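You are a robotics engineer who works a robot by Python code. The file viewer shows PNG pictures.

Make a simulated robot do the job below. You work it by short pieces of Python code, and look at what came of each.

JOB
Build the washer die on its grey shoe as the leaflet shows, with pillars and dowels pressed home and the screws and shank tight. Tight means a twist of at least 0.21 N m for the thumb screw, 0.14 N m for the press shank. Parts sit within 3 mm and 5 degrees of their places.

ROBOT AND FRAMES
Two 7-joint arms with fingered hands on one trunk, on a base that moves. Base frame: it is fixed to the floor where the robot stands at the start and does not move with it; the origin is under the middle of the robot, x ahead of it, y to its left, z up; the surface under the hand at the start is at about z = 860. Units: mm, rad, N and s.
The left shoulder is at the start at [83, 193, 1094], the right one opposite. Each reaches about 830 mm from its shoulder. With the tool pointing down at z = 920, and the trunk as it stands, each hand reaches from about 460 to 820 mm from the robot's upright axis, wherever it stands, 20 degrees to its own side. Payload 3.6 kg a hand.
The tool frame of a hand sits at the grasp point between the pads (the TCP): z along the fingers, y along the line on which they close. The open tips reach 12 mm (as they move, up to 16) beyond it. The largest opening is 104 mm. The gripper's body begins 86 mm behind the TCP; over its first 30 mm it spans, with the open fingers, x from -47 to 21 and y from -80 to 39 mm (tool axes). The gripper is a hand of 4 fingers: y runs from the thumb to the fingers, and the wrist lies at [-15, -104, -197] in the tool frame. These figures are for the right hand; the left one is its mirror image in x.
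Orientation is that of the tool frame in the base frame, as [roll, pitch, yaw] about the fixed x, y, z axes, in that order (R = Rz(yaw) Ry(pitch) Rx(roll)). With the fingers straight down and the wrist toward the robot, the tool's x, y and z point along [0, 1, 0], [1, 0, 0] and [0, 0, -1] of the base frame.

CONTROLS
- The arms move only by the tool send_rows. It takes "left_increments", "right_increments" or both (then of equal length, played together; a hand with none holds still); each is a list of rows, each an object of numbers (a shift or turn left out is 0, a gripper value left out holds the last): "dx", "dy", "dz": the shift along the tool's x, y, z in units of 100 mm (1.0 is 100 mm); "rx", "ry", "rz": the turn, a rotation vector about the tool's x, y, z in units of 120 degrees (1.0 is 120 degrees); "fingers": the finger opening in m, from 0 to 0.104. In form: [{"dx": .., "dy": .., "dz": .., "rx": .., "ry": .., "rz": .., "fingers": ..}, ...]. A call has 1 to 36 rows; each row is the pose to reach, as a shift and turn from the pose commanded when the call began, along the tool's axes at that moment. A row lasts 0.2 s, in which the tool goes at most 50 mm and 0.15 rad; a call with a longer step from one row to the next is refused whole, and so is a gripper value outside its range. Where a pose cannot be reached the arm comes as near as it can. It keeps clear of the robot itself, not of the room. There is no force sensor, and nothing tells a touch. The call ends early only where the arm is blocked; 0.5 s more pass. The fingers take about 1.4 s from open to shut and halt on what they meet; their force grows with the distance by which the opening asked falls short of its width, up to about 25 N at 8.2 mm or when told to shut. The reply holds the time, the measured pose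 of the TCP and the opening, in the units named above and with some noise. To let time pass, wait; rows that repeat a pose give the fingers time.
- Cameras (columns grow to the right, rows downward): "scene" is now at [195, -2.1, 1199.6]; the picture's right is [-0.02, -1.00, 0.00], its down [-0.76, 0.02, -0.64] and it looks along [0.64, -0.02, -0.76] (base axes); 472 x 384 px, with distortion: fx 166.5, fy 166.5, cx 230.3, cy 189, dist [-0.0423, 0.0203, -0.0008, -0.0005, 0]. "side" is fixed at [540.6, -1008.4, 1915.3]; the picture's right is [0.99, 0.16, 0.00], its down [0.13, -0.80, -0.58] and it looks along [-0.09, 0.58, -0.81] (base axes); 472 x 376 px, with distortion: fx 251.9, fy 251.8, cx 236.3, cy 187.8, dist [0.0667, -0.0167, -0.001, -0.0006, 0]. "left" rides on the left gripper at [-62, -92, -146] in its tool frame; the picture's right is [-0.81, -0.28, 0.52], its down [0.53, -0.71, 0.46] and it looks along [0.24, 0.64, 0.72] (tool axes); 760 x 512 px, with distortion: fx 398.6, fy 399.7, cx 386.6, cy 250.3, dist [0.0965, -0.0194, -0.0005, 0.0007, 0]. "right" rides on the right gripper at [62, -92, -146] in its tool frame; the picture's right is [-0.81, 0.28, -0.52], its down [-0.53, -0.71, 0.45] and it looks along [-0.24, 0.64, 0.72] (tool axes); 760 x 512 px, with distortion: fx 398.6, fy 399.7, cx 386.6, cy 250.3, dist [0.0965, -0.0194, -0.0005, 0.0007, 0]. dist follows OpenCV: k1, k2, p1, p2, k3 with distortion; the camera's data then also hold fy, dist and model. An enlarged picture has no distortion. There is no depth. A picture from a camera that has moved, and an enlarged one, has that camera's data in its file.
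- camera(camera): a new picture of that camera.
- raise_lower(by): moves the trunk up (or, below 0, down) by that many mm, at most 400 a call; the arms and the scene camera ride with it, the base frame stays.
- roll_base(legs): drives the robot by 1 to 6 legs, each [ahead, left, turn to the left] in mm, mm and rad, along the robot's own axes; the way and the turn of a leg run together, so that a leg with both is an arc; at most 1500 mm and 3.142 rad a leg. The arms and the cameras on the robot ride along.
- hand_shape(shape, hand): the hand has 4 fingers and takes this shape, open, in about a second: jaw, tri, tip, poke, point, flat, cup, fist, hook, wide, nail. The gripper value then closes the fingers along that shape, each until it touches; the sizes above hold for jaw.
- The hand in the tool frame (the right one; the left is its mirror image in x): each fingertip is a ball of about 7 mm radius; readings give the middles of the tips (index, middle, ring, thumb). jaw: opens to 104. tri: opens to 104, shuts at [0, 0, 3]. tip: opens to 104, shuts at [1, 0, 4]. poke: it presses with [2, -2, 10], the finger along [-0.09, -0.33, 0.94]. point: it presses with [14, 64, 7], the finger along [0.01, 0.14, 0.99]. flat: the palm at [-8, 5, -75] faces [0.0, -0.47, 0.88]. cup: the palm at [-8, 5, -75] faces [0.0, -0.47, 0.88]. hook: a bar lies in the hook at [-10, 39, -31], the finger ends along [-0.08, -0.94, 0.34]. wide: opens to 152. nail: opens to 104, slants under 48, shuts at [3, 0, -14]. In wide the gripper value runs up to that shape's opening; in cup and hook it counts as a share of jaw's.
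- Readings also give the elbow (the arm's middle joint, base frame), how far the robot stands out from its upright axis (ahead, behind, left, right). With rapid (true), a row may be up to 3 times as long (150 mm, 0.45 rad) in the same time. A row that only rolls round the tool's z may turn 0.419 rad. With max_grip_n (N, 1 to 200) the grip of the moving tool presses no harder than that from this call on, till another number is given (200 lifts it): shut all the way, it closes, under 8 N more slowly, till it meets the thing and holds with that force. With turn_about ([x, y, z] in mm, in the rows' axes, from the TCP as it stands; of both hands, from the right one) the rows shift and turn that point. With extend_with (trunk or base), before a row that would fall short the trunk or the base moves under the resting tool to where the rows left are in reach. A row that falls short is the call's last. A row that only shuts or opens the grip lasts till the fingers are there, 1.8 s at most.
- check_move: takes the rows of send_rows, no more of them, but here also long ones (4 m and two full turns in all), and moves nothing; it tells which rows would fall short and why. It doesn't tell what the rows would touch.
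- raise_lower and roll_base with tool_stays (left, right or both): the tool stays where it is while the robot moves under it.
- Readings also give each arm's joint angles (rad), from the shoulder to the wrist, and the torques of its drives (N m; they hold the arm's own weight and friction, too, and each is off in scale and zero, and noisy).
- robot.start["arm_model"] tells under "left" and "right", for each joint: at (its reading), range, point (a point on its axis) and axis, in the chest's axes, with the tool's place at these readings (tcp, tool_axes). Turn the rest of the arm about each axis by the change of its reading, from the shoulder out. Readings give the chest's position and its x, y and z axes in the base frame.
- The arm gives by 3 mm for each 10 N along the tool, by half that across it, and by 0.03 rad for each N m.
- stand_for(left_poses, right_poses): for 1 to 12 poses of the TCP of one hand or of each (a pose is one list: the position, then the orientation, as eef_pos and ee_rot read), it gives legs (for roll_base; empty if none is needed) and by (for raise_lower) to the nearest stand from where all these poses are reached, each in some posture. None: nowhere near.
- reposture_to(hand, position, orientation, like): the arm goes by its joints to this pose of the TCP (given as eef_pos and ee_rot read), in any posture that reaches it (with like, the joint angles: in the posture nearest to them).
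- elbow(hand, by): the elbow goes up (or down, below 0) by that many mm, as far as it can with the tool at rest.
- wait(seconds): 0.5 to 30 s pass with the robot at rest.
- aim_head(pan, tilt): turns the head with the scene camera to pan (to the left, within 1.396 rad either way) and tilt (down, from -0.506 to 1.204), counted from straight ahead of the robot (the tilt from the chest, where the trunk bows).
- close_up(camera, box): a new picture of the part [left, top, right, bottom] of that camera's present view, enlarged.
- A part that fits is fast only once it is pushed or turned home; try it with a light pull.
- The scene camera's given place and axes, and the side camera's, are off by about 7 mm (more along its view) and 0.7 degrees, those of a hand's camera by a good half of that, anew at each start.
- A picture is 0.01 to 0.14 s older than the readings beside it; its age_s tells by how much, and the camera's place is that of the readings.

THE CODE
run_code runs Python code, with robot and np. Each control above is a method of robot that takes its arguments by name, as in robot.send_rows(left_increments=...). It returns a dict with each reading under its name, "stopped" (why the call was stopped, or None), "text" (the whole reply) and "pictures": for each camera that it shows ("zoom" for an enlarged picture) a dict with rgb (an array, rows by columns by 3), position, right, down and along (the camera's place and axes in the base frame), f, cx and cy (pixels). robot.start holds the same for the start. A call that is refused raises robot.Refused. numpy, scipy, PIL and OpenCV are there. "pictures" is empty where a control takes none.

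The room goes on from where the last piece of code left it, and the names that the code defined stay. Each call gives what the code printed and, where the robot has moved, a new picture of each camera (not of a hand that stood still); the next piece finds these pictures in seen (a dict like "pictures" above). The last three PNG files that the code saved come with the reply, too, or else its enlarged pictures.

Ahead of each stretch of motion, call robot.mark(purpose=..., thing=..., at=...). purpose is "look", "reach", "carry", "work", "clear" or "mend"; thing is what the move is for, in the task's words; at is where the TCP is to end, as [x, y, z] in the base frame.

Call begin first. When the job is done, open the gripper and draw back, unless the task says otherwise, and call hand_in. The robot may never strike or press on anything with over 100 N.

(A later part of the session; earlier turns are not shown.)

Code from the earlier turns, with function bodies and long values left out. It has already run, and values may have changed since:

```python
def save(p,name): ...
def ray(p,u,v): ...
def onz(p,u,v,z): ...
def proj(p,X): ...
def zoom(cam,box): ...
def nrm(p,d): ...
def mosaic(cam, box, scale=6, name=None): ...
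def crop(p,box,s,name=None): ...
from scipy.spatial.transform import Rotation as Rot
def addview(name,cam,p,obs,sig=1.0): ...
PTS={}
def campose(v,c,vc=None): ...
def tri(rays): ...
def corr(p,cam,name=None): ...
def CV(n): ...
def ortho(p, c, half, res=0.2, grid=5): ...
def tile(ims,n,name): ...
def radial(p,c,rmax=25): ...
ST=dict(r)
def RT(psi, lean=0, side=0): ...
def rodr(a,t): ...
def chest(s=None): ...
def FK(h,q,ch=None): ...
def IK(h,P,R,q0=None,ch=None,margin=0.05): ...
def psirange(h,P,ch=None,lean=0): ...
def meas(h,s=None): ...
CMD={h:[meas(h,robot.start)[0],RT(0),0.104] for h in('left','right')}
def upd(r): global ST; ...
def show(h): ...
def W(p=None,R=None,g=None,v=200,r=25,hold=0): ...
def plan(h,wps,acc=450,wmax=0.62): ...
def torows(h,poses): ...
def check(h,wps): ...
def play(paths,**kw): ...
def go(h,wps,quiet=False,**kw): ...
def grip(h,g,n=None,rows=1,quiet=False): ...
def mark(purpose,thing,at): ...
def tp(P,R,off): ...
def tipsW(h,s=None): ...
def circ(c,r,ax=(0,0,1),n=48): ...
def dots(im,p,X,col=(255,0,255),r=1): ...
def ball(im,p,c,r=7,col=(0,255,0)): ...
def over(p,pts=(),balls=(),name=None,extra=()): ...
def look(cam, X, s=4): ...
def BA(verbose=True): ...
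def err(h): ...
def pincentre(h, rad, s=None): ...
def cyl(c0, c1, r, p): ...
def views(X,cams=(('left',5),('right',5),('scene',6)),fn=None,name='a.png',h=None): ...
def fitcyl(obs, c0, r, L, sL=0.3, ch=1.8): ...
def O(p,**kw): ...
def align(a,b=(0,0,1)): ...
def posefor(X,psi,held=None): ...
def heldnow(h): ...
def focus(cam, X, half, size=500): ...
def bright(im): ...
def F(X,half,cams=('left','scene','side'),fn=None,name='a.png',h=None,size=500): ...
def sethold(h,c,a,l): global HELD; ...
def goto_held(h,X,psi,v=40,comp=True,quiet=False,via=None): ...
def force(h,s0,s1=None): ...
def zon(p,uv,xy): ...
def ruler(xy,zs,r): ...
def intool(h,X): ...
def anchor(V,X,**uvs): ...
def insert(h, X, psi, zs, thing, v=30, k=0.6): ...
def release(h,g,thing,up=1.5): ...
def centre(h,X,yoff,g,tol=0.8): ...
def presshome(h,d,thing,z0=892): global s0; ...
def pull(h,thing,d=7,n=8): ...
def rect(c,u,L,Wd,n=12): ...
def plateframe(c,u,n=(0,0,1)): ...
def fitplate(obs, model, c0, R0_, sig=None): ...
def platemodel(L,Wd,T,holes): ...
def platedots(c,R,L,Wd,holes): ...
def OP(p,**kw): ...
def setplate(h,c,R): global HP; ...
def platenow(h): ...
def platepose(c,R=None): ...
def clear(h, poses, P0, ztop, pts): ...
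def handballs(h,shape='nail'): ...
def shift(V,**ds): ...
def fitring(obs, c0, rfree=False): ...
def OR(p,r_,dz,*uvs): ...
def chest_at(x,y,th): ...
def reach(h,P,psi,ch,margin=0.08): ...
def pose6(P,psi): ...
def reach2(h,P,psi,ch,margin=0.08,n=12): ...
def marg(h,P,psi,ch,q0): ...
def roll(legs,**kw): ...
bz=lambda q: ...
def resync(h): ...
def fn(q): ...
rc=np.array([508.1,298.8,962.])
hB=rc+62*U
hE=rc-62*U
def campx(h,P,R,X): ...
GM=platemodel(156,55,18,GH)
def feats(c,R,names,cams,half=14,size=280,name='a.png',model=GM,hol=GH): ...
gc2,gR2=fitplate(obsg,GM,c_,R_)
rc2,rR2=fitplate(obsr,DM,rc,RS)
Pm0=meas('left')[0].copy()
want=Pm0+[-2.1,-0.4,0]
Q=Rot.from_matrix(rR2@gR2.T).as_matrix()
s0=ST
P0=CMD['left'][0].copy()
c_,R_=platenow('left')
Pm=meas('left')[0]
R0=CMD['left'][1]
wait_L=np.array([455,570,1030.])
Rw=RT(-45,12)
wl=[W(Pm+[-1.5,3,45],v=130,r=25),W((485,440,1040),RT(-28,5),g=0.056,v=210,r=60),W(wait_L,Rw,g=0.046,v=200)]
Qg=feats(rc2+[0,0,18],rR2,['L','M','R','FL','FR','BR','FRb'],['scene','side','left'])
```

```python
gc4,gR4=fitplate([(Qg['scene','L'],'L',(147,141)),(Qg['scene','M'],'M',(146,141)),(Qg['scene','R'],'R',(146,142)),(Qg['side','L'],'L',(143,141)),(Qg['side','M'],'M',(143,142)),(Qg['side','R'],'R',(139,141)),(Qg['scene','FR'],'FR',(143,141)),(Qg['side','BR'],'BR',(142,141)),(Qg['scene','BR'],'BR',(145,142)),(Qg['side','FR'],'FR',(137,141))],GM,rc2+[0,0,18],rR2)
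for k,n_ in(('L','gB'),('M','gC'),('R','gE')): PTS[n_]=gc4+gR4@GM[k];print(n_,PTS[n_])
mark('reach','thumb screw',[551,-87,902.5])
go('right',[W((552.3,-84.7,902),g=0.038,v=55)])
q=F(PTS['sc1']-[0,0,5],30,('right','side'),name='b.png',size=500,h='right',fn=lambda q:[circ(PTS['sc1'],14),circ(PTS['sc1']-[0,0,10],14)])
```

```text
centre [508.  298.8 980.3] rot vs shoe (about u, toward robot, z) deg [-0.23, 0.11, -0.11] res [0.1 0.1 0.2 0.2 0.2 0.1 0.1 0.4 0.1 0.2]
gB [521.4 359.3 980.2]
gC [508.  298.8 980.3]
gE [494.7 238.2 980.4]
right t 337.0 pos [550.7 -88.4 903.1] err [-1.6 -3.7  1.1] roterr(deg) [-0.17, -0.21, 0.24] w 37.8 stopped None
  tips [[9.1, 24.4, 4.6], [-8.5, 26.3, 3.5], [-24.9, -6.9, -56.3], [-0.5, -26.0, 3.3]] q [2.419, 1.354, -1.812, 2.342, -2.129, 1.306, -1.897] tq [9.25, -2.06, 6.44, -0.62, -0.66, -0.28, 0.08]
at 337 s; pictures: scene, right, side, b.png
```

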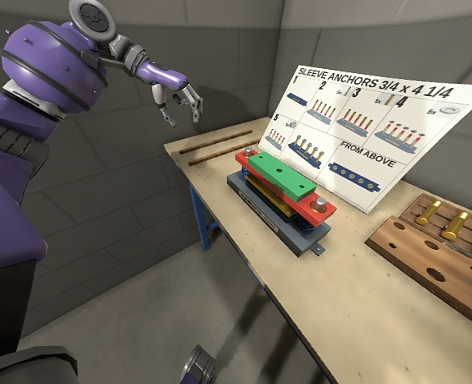

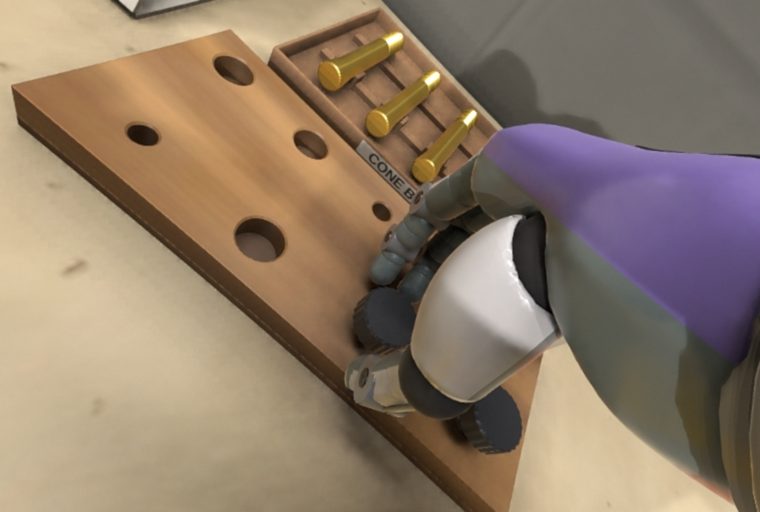

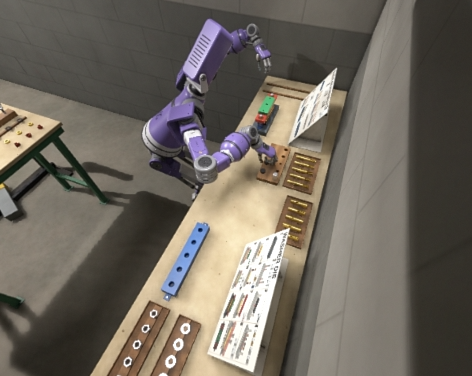

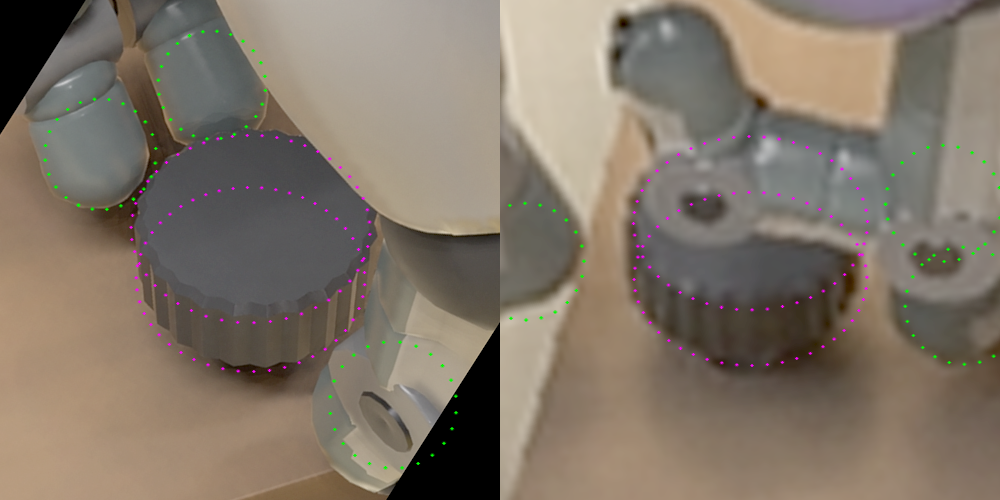

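```python
grip('right',0.010,8)
c=pincentre('right',14);print(c)
HELD=dict(b=np.array([0.3,0.5,meas('right')[0][2]-865]),a=np.array([0,0,1.]),L=39.2)
gB=PTS['gB'];P0=CMD['right'][0].copy()
Pp,Rp=posefor([gB[0],gB[1],988],50);Pp=Pp+[0.6,2,0]
wps=[W(P0+[0,0,24],v=60,r=5),W(P0+[0,0,80],v=160,r=30),W((548,150,1058),RT(22),v=220,r=60),W(Pp+[0,0,25],Rp,v=200,r=18),W(Pp,v=70)]
check('right',wps)
if ST['right_gripper_width']>15:
    mark('carry','thumb screw',[gB[0],gB[1],1000])
    go('right',wps)
    top,a,b=heldnow('right');print(top,a,b)
    out=F(np.array([gB[0],gB[1],1000.]),35,('left','scene','side','right'),name='a.png',size=500,fn=lambda q:[circ(gB,5.2),circ(b,4,a,16)])
```

```text
right t 338.3 pos [551.2 -88.5 903.1] err [-1.1 -3.8  1.1] roterr(deg) [-0.17, -0.32, 0.24] w 19.8 stopped None
  tips [[8.8, 16.9, 3.6], [-9.4, 17.4, 3.8], [-24.7, -7.0, -61.0], [0.3, -19.0, 2.6]] q [2.417, 1.354, -1.812, 2.34, -2.129, 1.304, -1.897] tq [9.3, -2.14, 6.39, -0.52, -0.38, -0.25, 0.11]
[-0.8  0.2 19.2]
18 rows: every row is in reach
right fingertips at the last pose, as now bent (base frame): [[525.0, 377.0, 1022.0], [538.0, 366.0, 1022.0], [535.0, 337.0, 1087.0], [508.0, 344.0, 1023.0]]
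right t 342.3 pos [ 520.5  358.  1025.7] err [-1.4 -2.7 -0.4] roterr(deg) [-0.03, 0.02, 0.2] w 20.1 stopped None
  tips [[8.8, 16.9, 3.6], [-9.4, 17.4, 3.8], [-24.7, -3.6, -66.1], [0.3, -19.0, 2.6]] q [2.498, 0.075, -1.559, 1.487, -1.682, 1.164, -2.334] tq [16.58, 2.83, 7.22, -2.02, -0.54, -0.67, 0.2]
[ 520.6  358.6 1026.8] [-0. -0. -1.] [520.6 358.6 987.6]
at 342 s; pictures: scene, right, side, a.png
```

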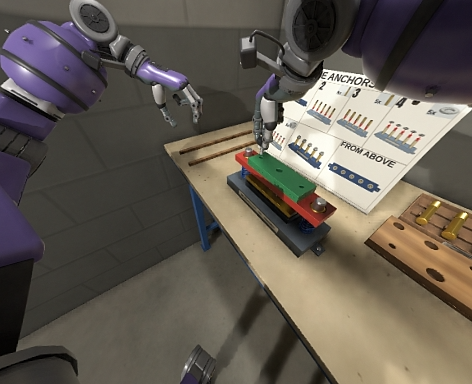

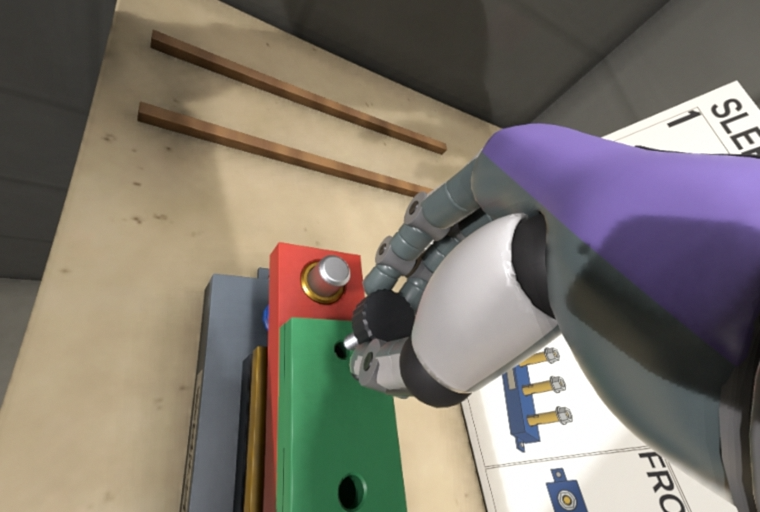

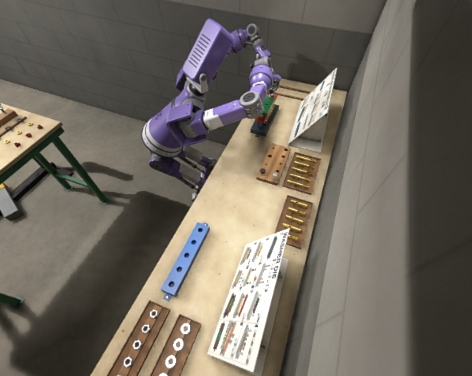

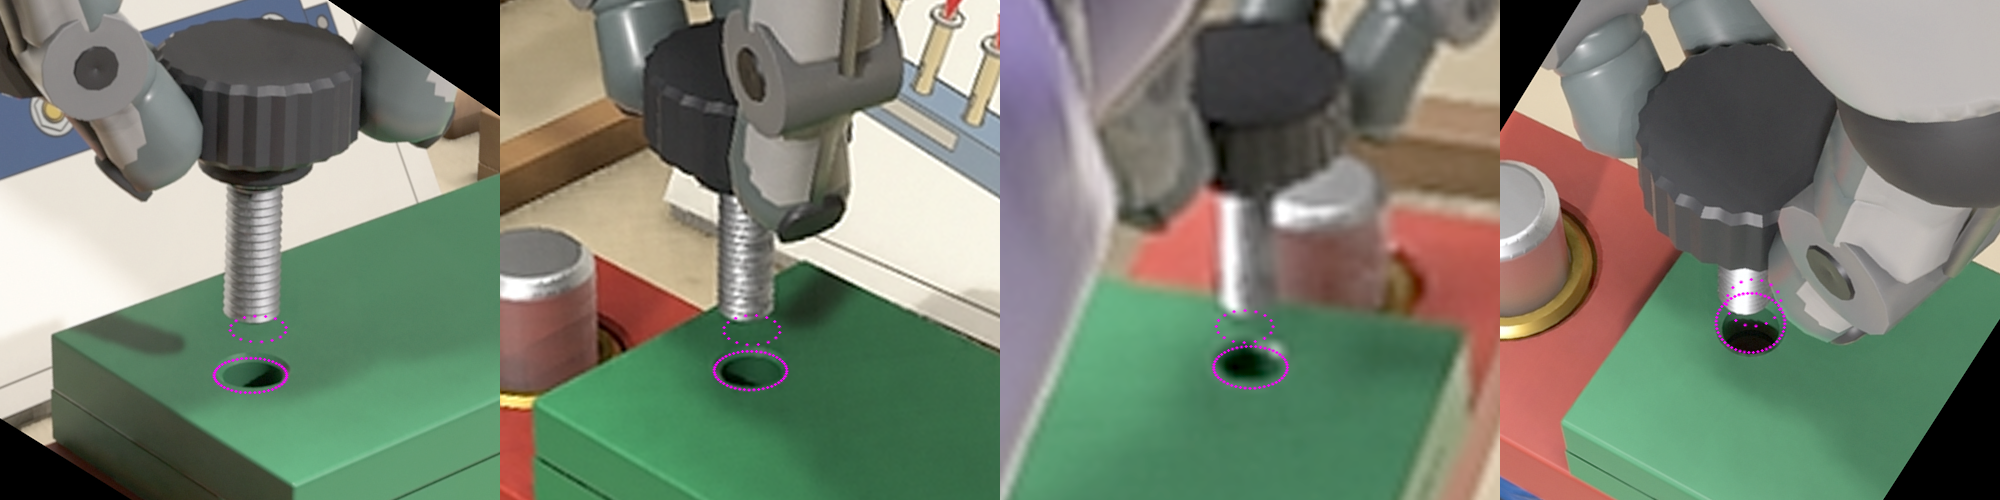

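```python
out=F(np.array([gB[0],gB[1],990.]),18,('left','scene','side','right'),name='a.png',size=500)
for c,q in out.items(): print(c, round(np.degrees(np.arctan2(q['right'][1],q['right'][0]))),round(np.degrees(np.arcsin(-q['along'][2]))))
o2=F(np.array([gB[0],gB[1],1004.]),30,('left',),name='b.png',size=900)
```

```text
left -142 27
scene -58 31
side 1 34
right -72 58
at 342 s; pictures: a.png, b.png
```

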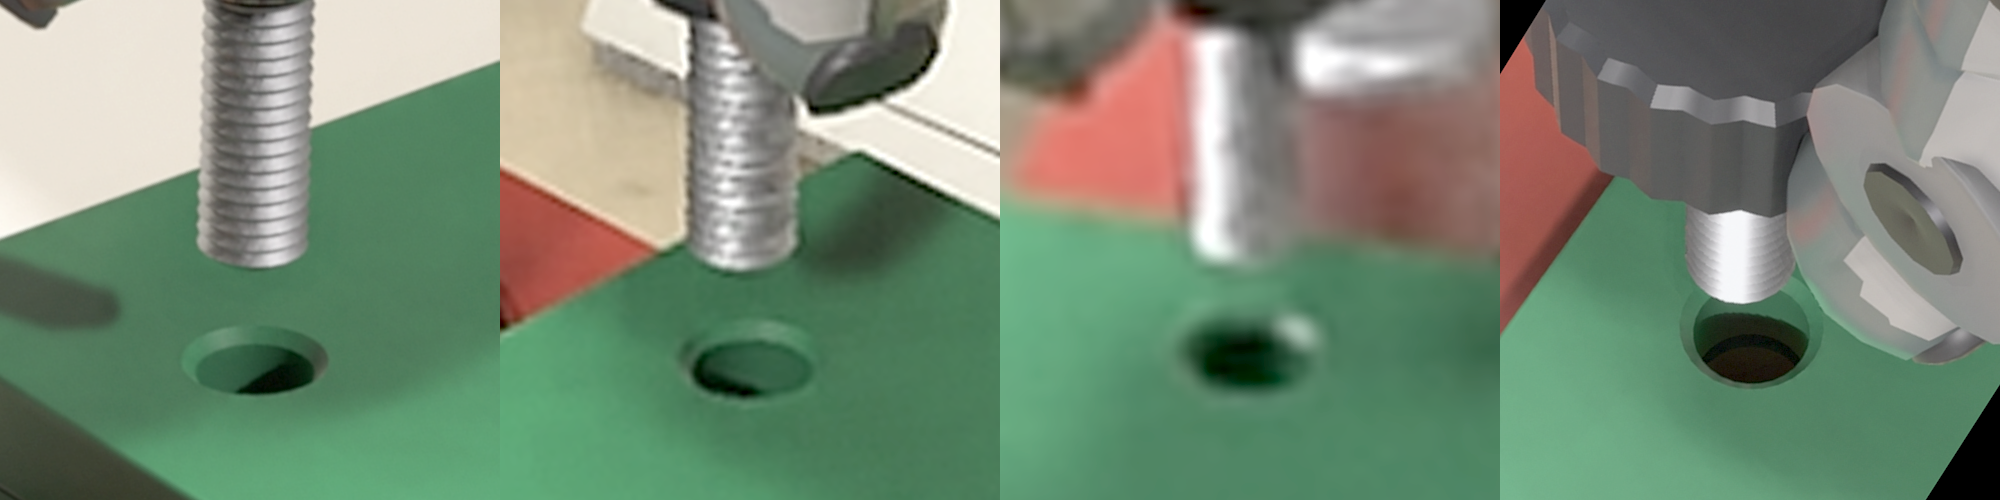

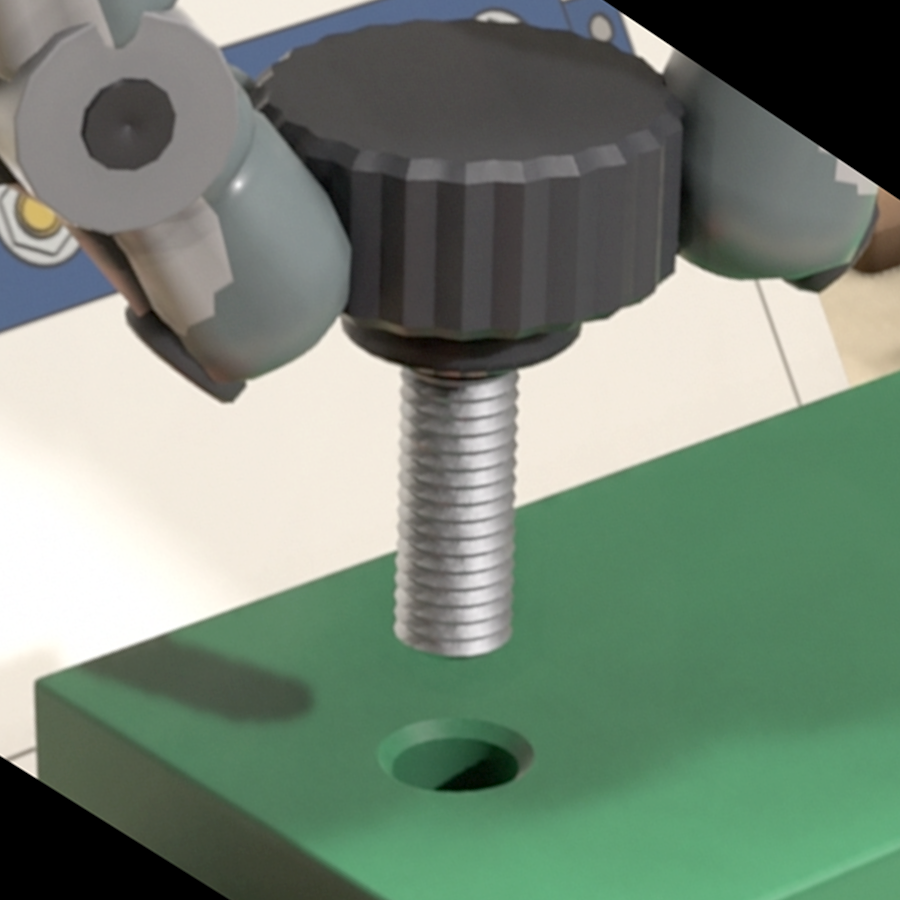

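```python
HELD['b'][2]=36.0;HELD['L']=37
P0=CMD['right'][0].copy()
go('right',[W(P0+[0.3,-0.5,-7],v=25)])
out=F(np.array([gB[0],gB[1],984.]),12,('left','scene','side','right'),name='a.png',size=500)
```

```text
right t 343.0 pos [ 521.8  358.1 1020.1] err [-0.4 -2.1  1. ] roterr(deg) [-0.01, -0.07, 0.03] w 20.1 stopped None
  tips [[8.8, 16.9, 3.6], [-9.4, 17.4, 3.8], [-24.7, -3.6, -66.1], [0.3, -19.0, 2.6]] q [2.489, 0.075, -1.566, 1.491, -1.693, 1.155, -2.328] tq [16.87, 1.69, 7.39, -1.7, -0.54, -0.6, 0.21]
at 343 s; pictures: scene, right, side, a.png
```

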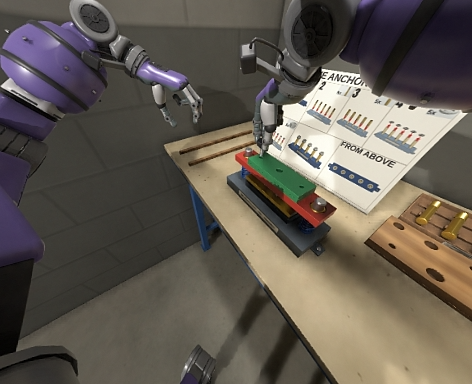

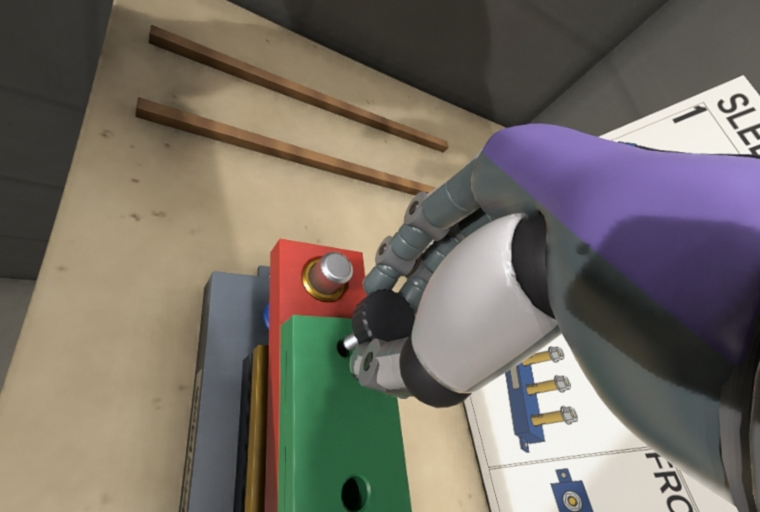

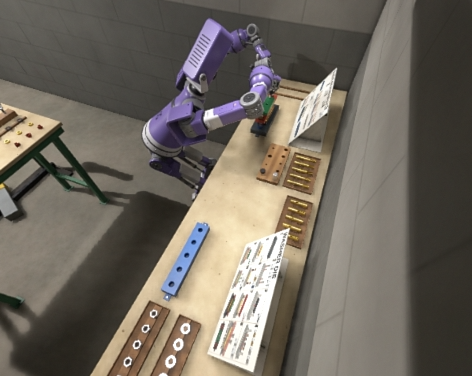

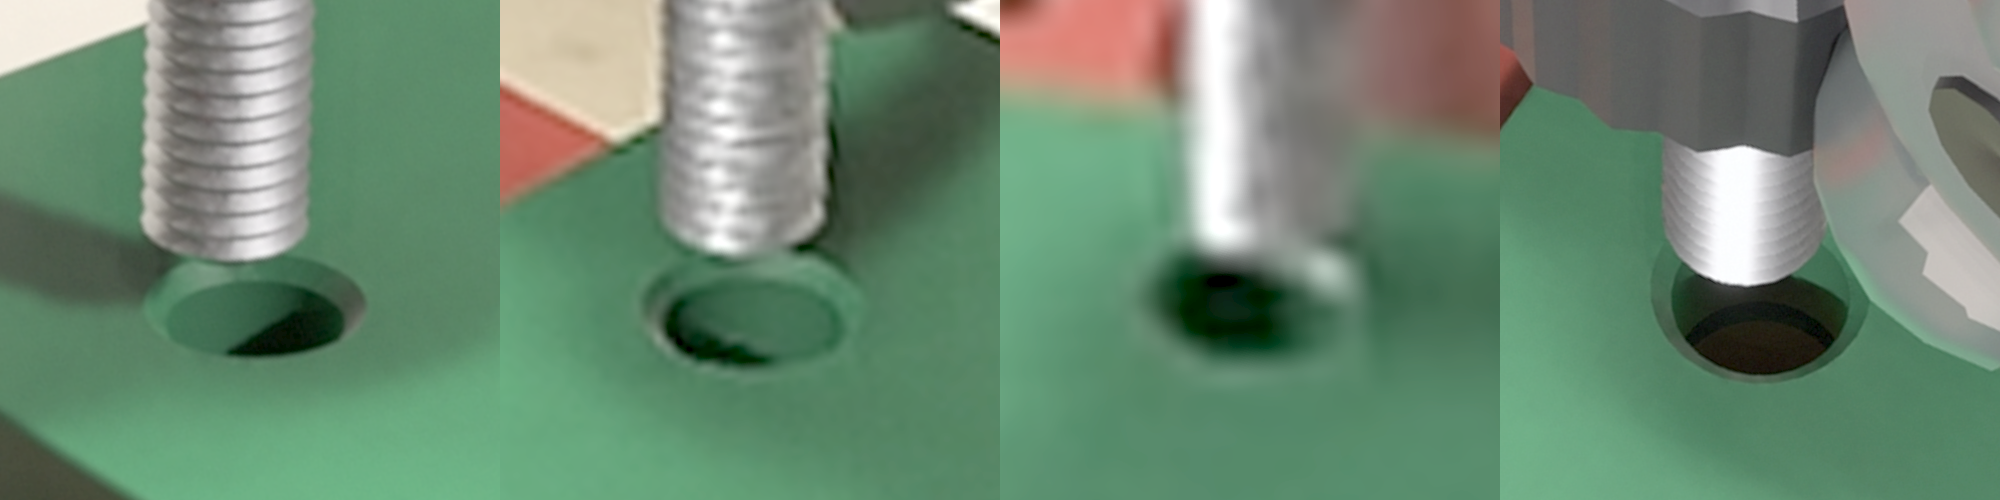

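```python
P0=CMD['right'][0].copy()
go('right',[W(P0+[-0.9,-1.1,-2.8],v=12)])
out=F(np.array([gB[0],gB[1],982.]),12,('left','scene','side','right'),name='a.png',size=500)
```

```text
right t 343.7 pos [ 520.1  358.3 1016.1] err [-1.2 -0.8 -0.2] roterr(deg) [-0.07, 0.06, 0.03] w 20.1 stopped None
  tips [[8.8, 16.9, 3.6], [-9.4, 17.4, 3.8], [-24.7, -3.6, -66.1], [0.3, -19.0, 2.6]] q [2.484, 0.08, -1.571, 1.506, -1.702, 1.152, -2.316] tq [16.76, 2.49, 7.14, -1.89, -0.57, -0.62, 0.17]
at 344 s; pictures: scene, right, side, a.png
```

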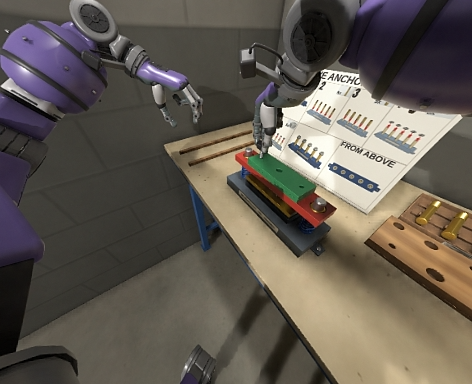

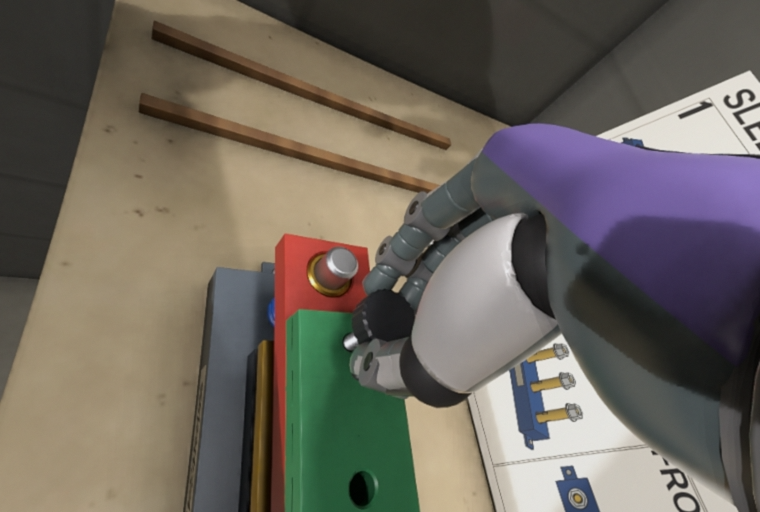

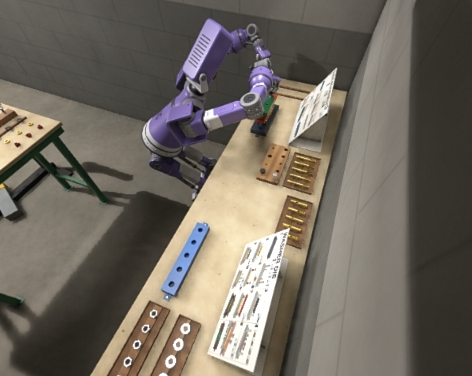

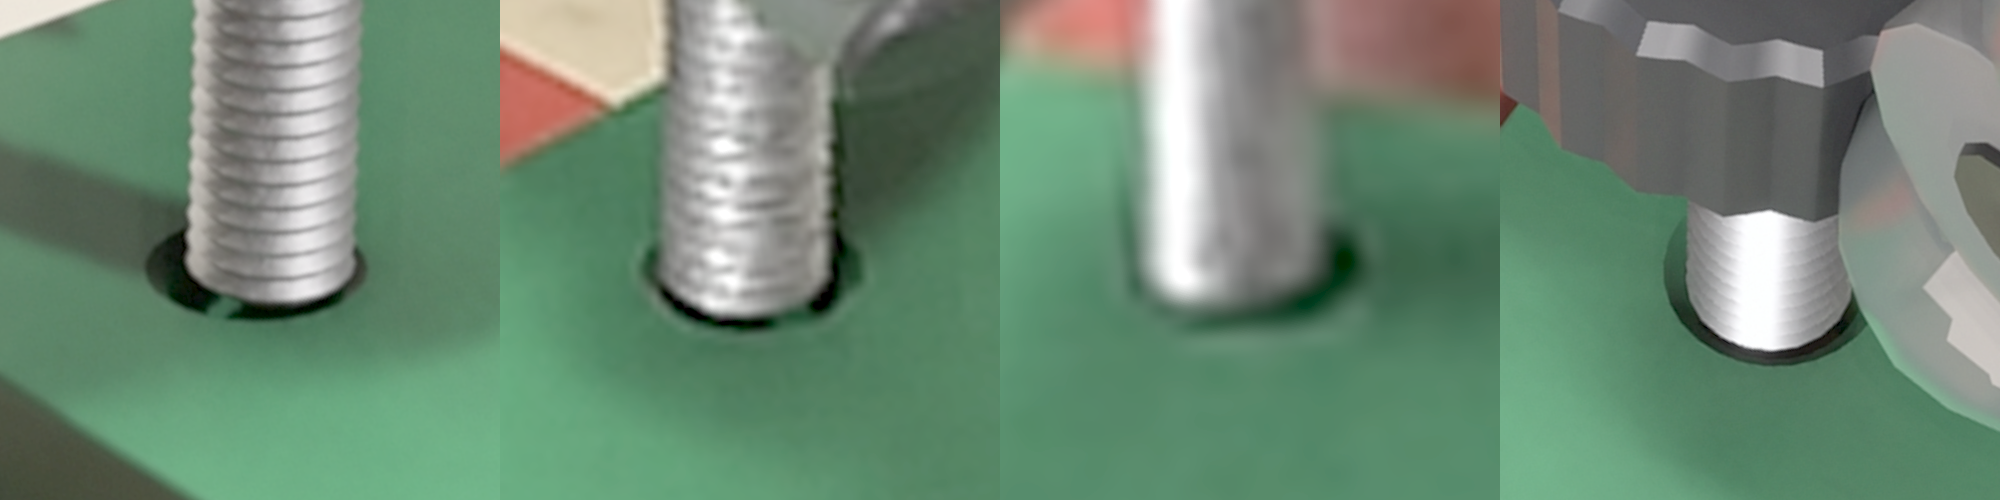

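```python
P0=CMD['right'][0].copy();s0=ST
go('right',[W(P0+[0.5,0,-0.5],v=6,r=0.3),W(P0+[0.6,0,-6],v=10)])
print(force('right',s0))
out=F(np.array([gB[0],gB[1],988.]),18,('left','scene','side','right'),name='a.png',size=500)
```

```text
right t 344.8 pos [ 521.9  357.5 1009.4] err [ 0.  -1.6 -0.9] roterr(deg) [-0.07, 0.06, 0.03] w 20.2 stopped None
  tips [[10.4, 17.0, 3.6], [-9.4, 17.4, 3.8], [-24.7, -3.6, -66.1], [0.3, -19.0, 2.6]] q [2.475, 0.084, -1.578, 1.515, -1.714, 1.143, -2.309] tq [16.53, 2.56, 6.83, -1.87, -0.55, -0.55, 0.19]
[ 0.2 -0.2 -0.6]
at 345 s; pictures: scene, right, side, a.png
```

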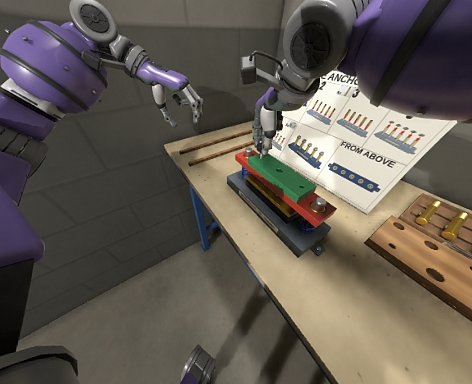

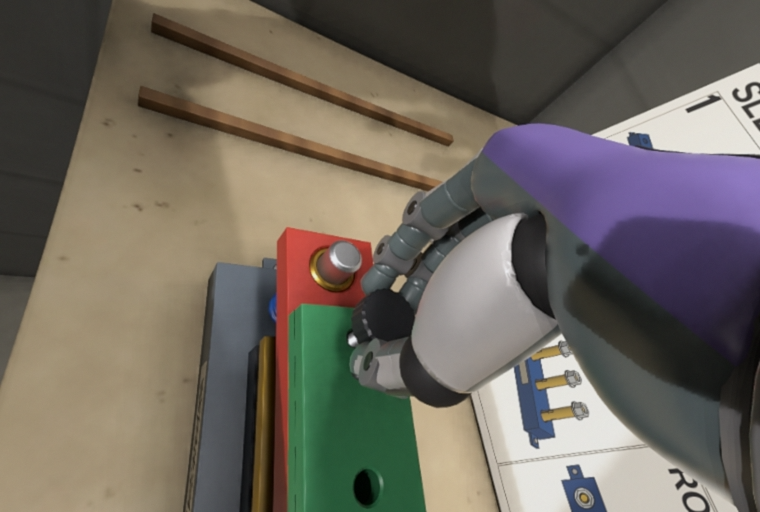

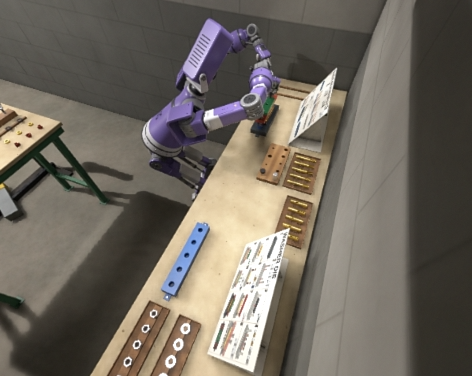

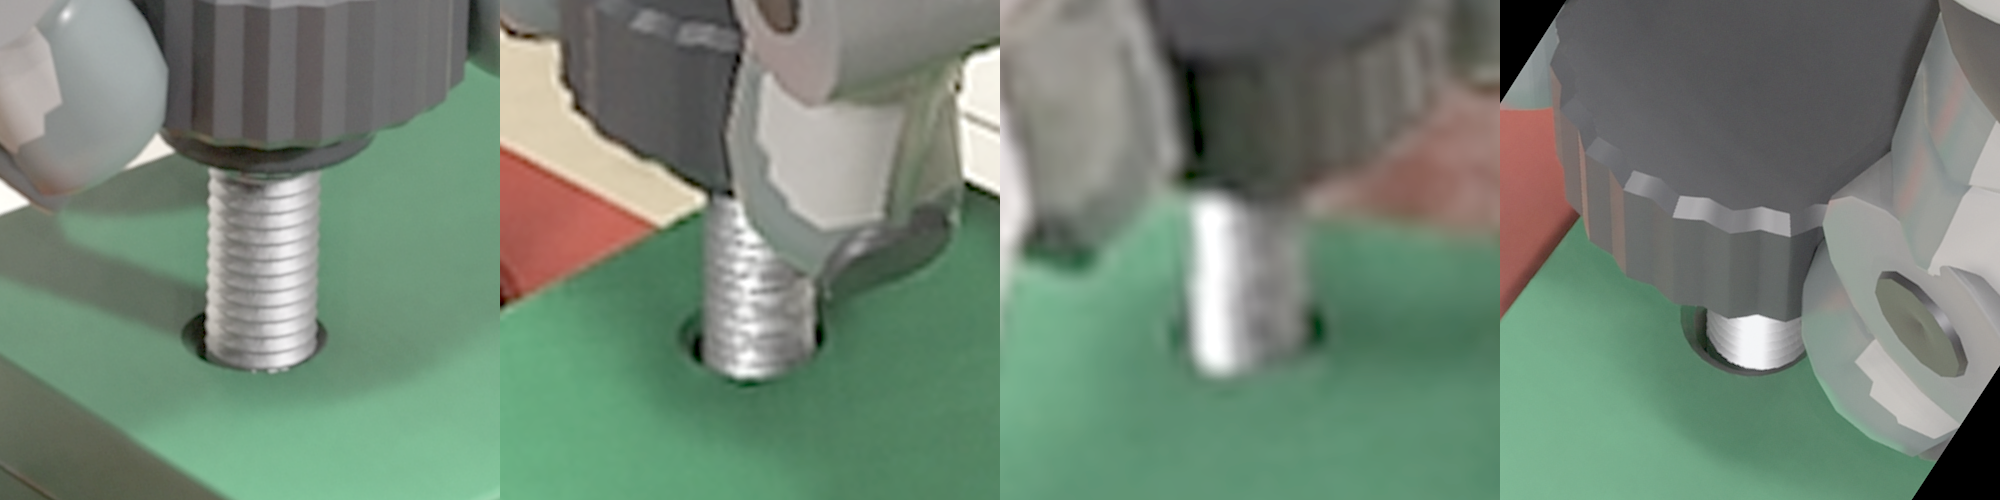

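```python
P0=CMD['right'][0].copy();s0=ST
go('right',[W([P0[0]+0.1,P0[1]+0.5,996.0],v=20)])
print(force('right',s0))
out=F(np.array([gB[0],gB[1],988.]),22,('left','scene','side','right'),name='a.png',size=500)
```

```text
right t 345.9 pos [521.2 357.9 997.8] err [-0.8 -1.7  1.8] roterr(deg) [0.28, -0.16, 0.15] w 20.1 stopped None
  tips [[8.6, 15.7, 3.4], [-9.6, 14.7, 2.6], [-24.7, -3.6, -66.1], [0.0, -17.3, 2.0]] q [2.456, 0.086, -1.592, 1.529, -1.74, 1.126, -2.292] tq [14.24, 1.21, 5.48, -1.51, -0.11, -0.21, 0.15]
[-0.1  1.9 -5. ]
at 346 s; pictures: scene, right, side, a.png
```

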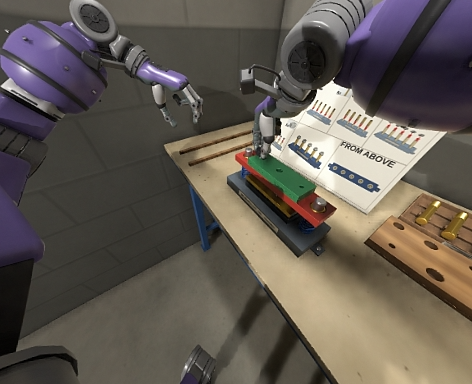

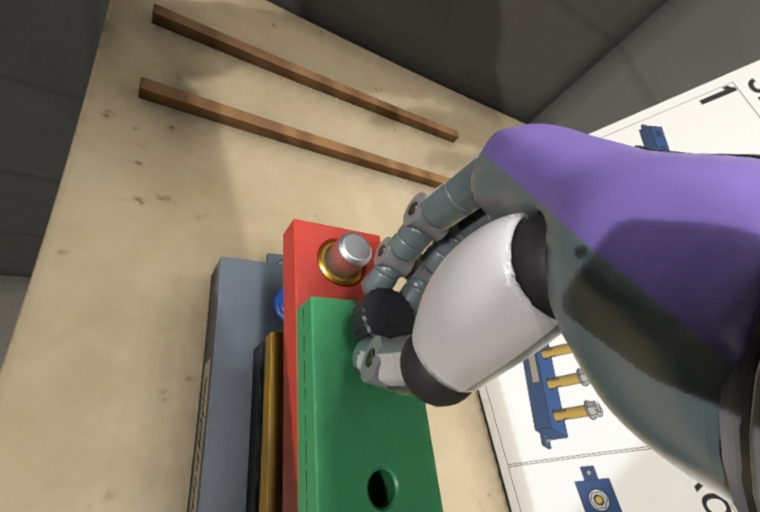

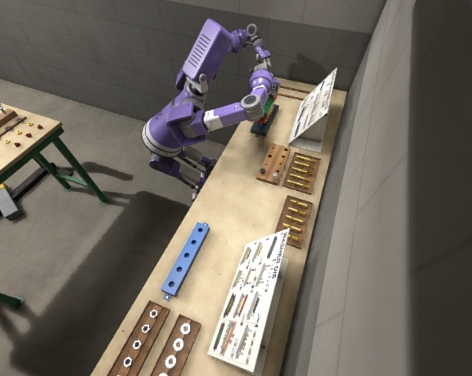

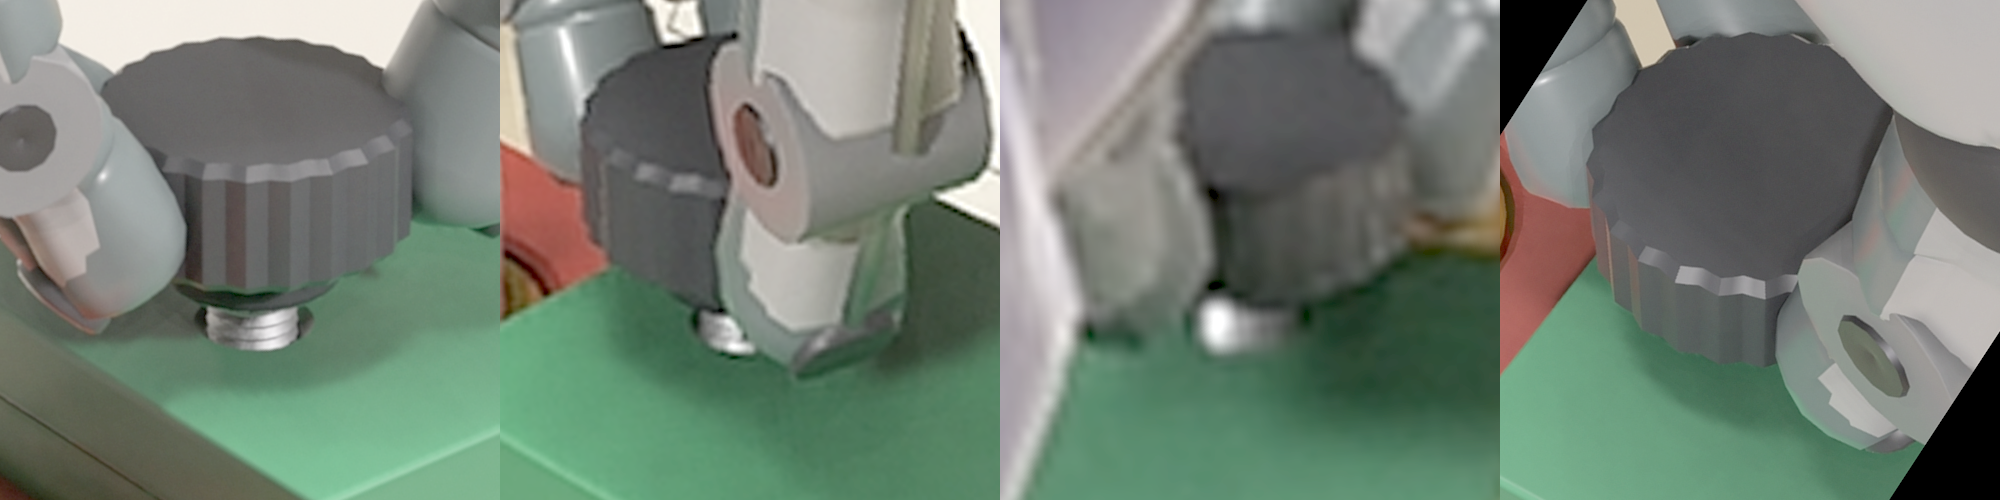

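```python
def snapL(X,half=16,size=640,cam='left'):
    q=focus(cam,np.array(X,float),half,size);return bright(q['rgb'])
imA=snapL(gB+[0,0,8])
P0=CMD['right'][0].copy()
w=[W(P0+[0,0,-0.3],RT(-10),v=200)]
check('right',w)
mark('work','thumb screw',P0)
go('right',w,max_grip_n=12)
print(force('right',s0))
imB=snapL(gB+[0,0,8]);tile([imA,imB,snapL(gB+[0,0,8],cam='scene')],3,'a.png')
```

```text
11 rows: every row is in reach
right fingertips at the last pose, as now bent (base frame): [[538.0, 363.0, 992.0], [534.0, 346.0, 993.0], [512.0, 333.0, 1062.0], [504.0, 360.0, 994.0]]
right t 348.5 pos [520.9 358.2 997.5] err [-1.1 -1.4  1.8] roterr(deg) [-0.03, -0.15, -0.07] w 18.7 stopped None
  tips [[8.8, 15.4, 3.9], [-7.8, 14.6, 2.8], [-24.7, -3.6, -66.1], [0.0, -17.3, 2.0]] q [2.532, -0.239, -1.655, 1.258, -1.792, 1.686, -1.339] tq [13.29, 3.39, 5.1, -2.09, -0.21, 0.34, 0.1]
[ 1.9 -2.6 -6.6]
at 348 s; pictures: scene, right, side, a.png
```

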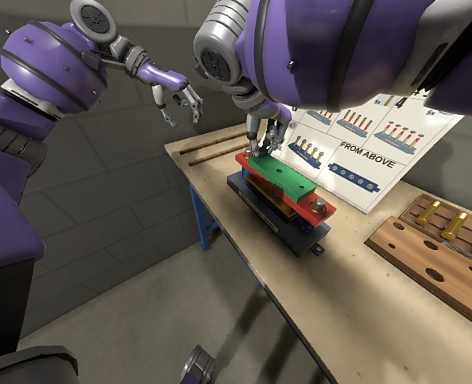

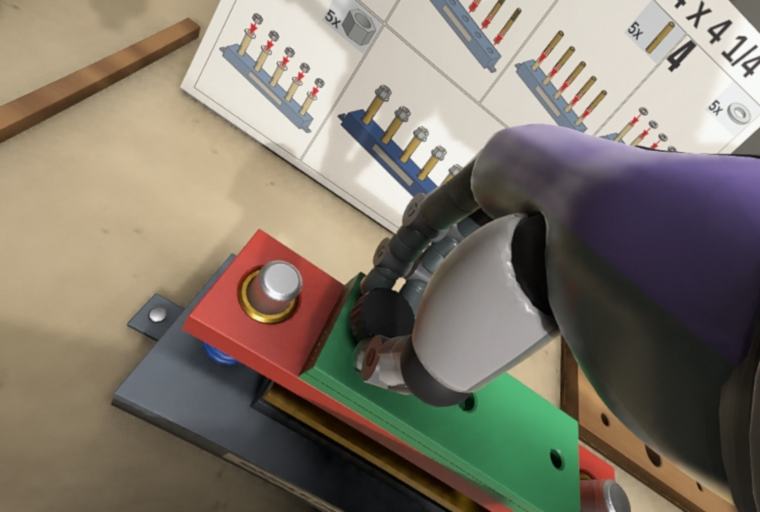

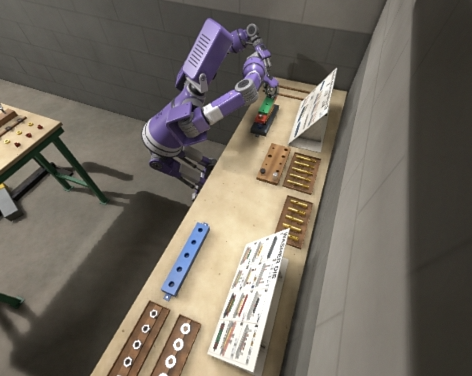

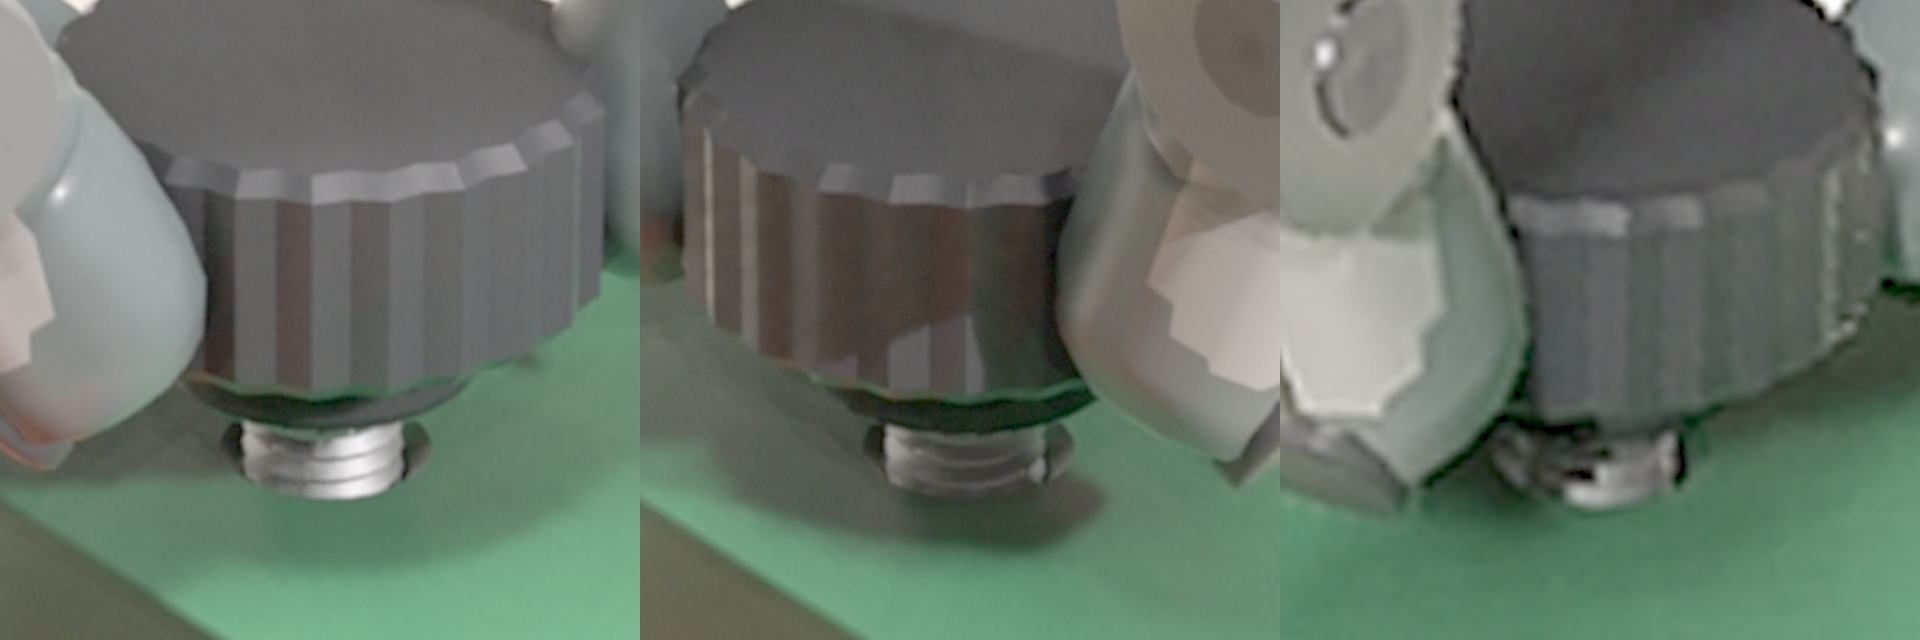

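```python
s2=PTS['sc2'];P0=CMD['right'][0].copy();R0=CMD['right'][1]
mark('clear','thumb screw',P0+[0,0,35])
play({'right':[(P0+[0,0,1.5],R0,0.032),(P0+[0,0,3],R0,0.042)]})
wr=[W(P0+[0,-3,42],g=0.044,v=120,r=25),W((535,140,1040),RT(-4),v=220,r=60),W((s2[0]+1.0,s2[1]+2.6,975),RT(0),v=220,r=35),W((s2[0]+1.0,s2[1]+2.6,918),v=110)]
check('right',wr)
mark('reach','thumb screw',[s2[0],s2[1],902.5])
go('right',wr)
q=F(s2-[0,0,5],30,('right','side'),name='b.png',size=600,h='right',fn=lambda q:[circ(s2,14),circ(s2-[0,0,11],14)])
imC=snapL(gB+[0,0,10],20);tile([imC,snapL(gB+[0,0,10],20,cam='scene'),snapL(gB+[0,0,10],20,cam='side')],3,'a.png')
```

```text
18 rows: every row is in reach
right fingertips at the last pose, as now bent (base frame): [[561.0, -143.0, 916.0], [560.0, -160.0, 916.0], [532.0, -176.0, 983.0], [512.0, -152.0, 917.0]]
right t 353.6 pos [ 535.3 -149.9  919.5] err [-2.9 -1.2  1.5] roterr(deg) [-0.06, -0.03, -0.27] w 43.9 stopped None
  tips [[8.9, 28.6, 4.6], [-7.9, 29.2, 5.0], [-25.3, -6.6, -56.1], [0.0, -30.0, 2.6]] q [2.349, 1.58, -1.662, 2.339, -2.032, 1.278, -2.136] tq [6.31, -2.5, 6.23, -0.35, -0.69, -0.46, 0.17]
at 354 s; pictures: scene, right, side, b.png, a.png
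```

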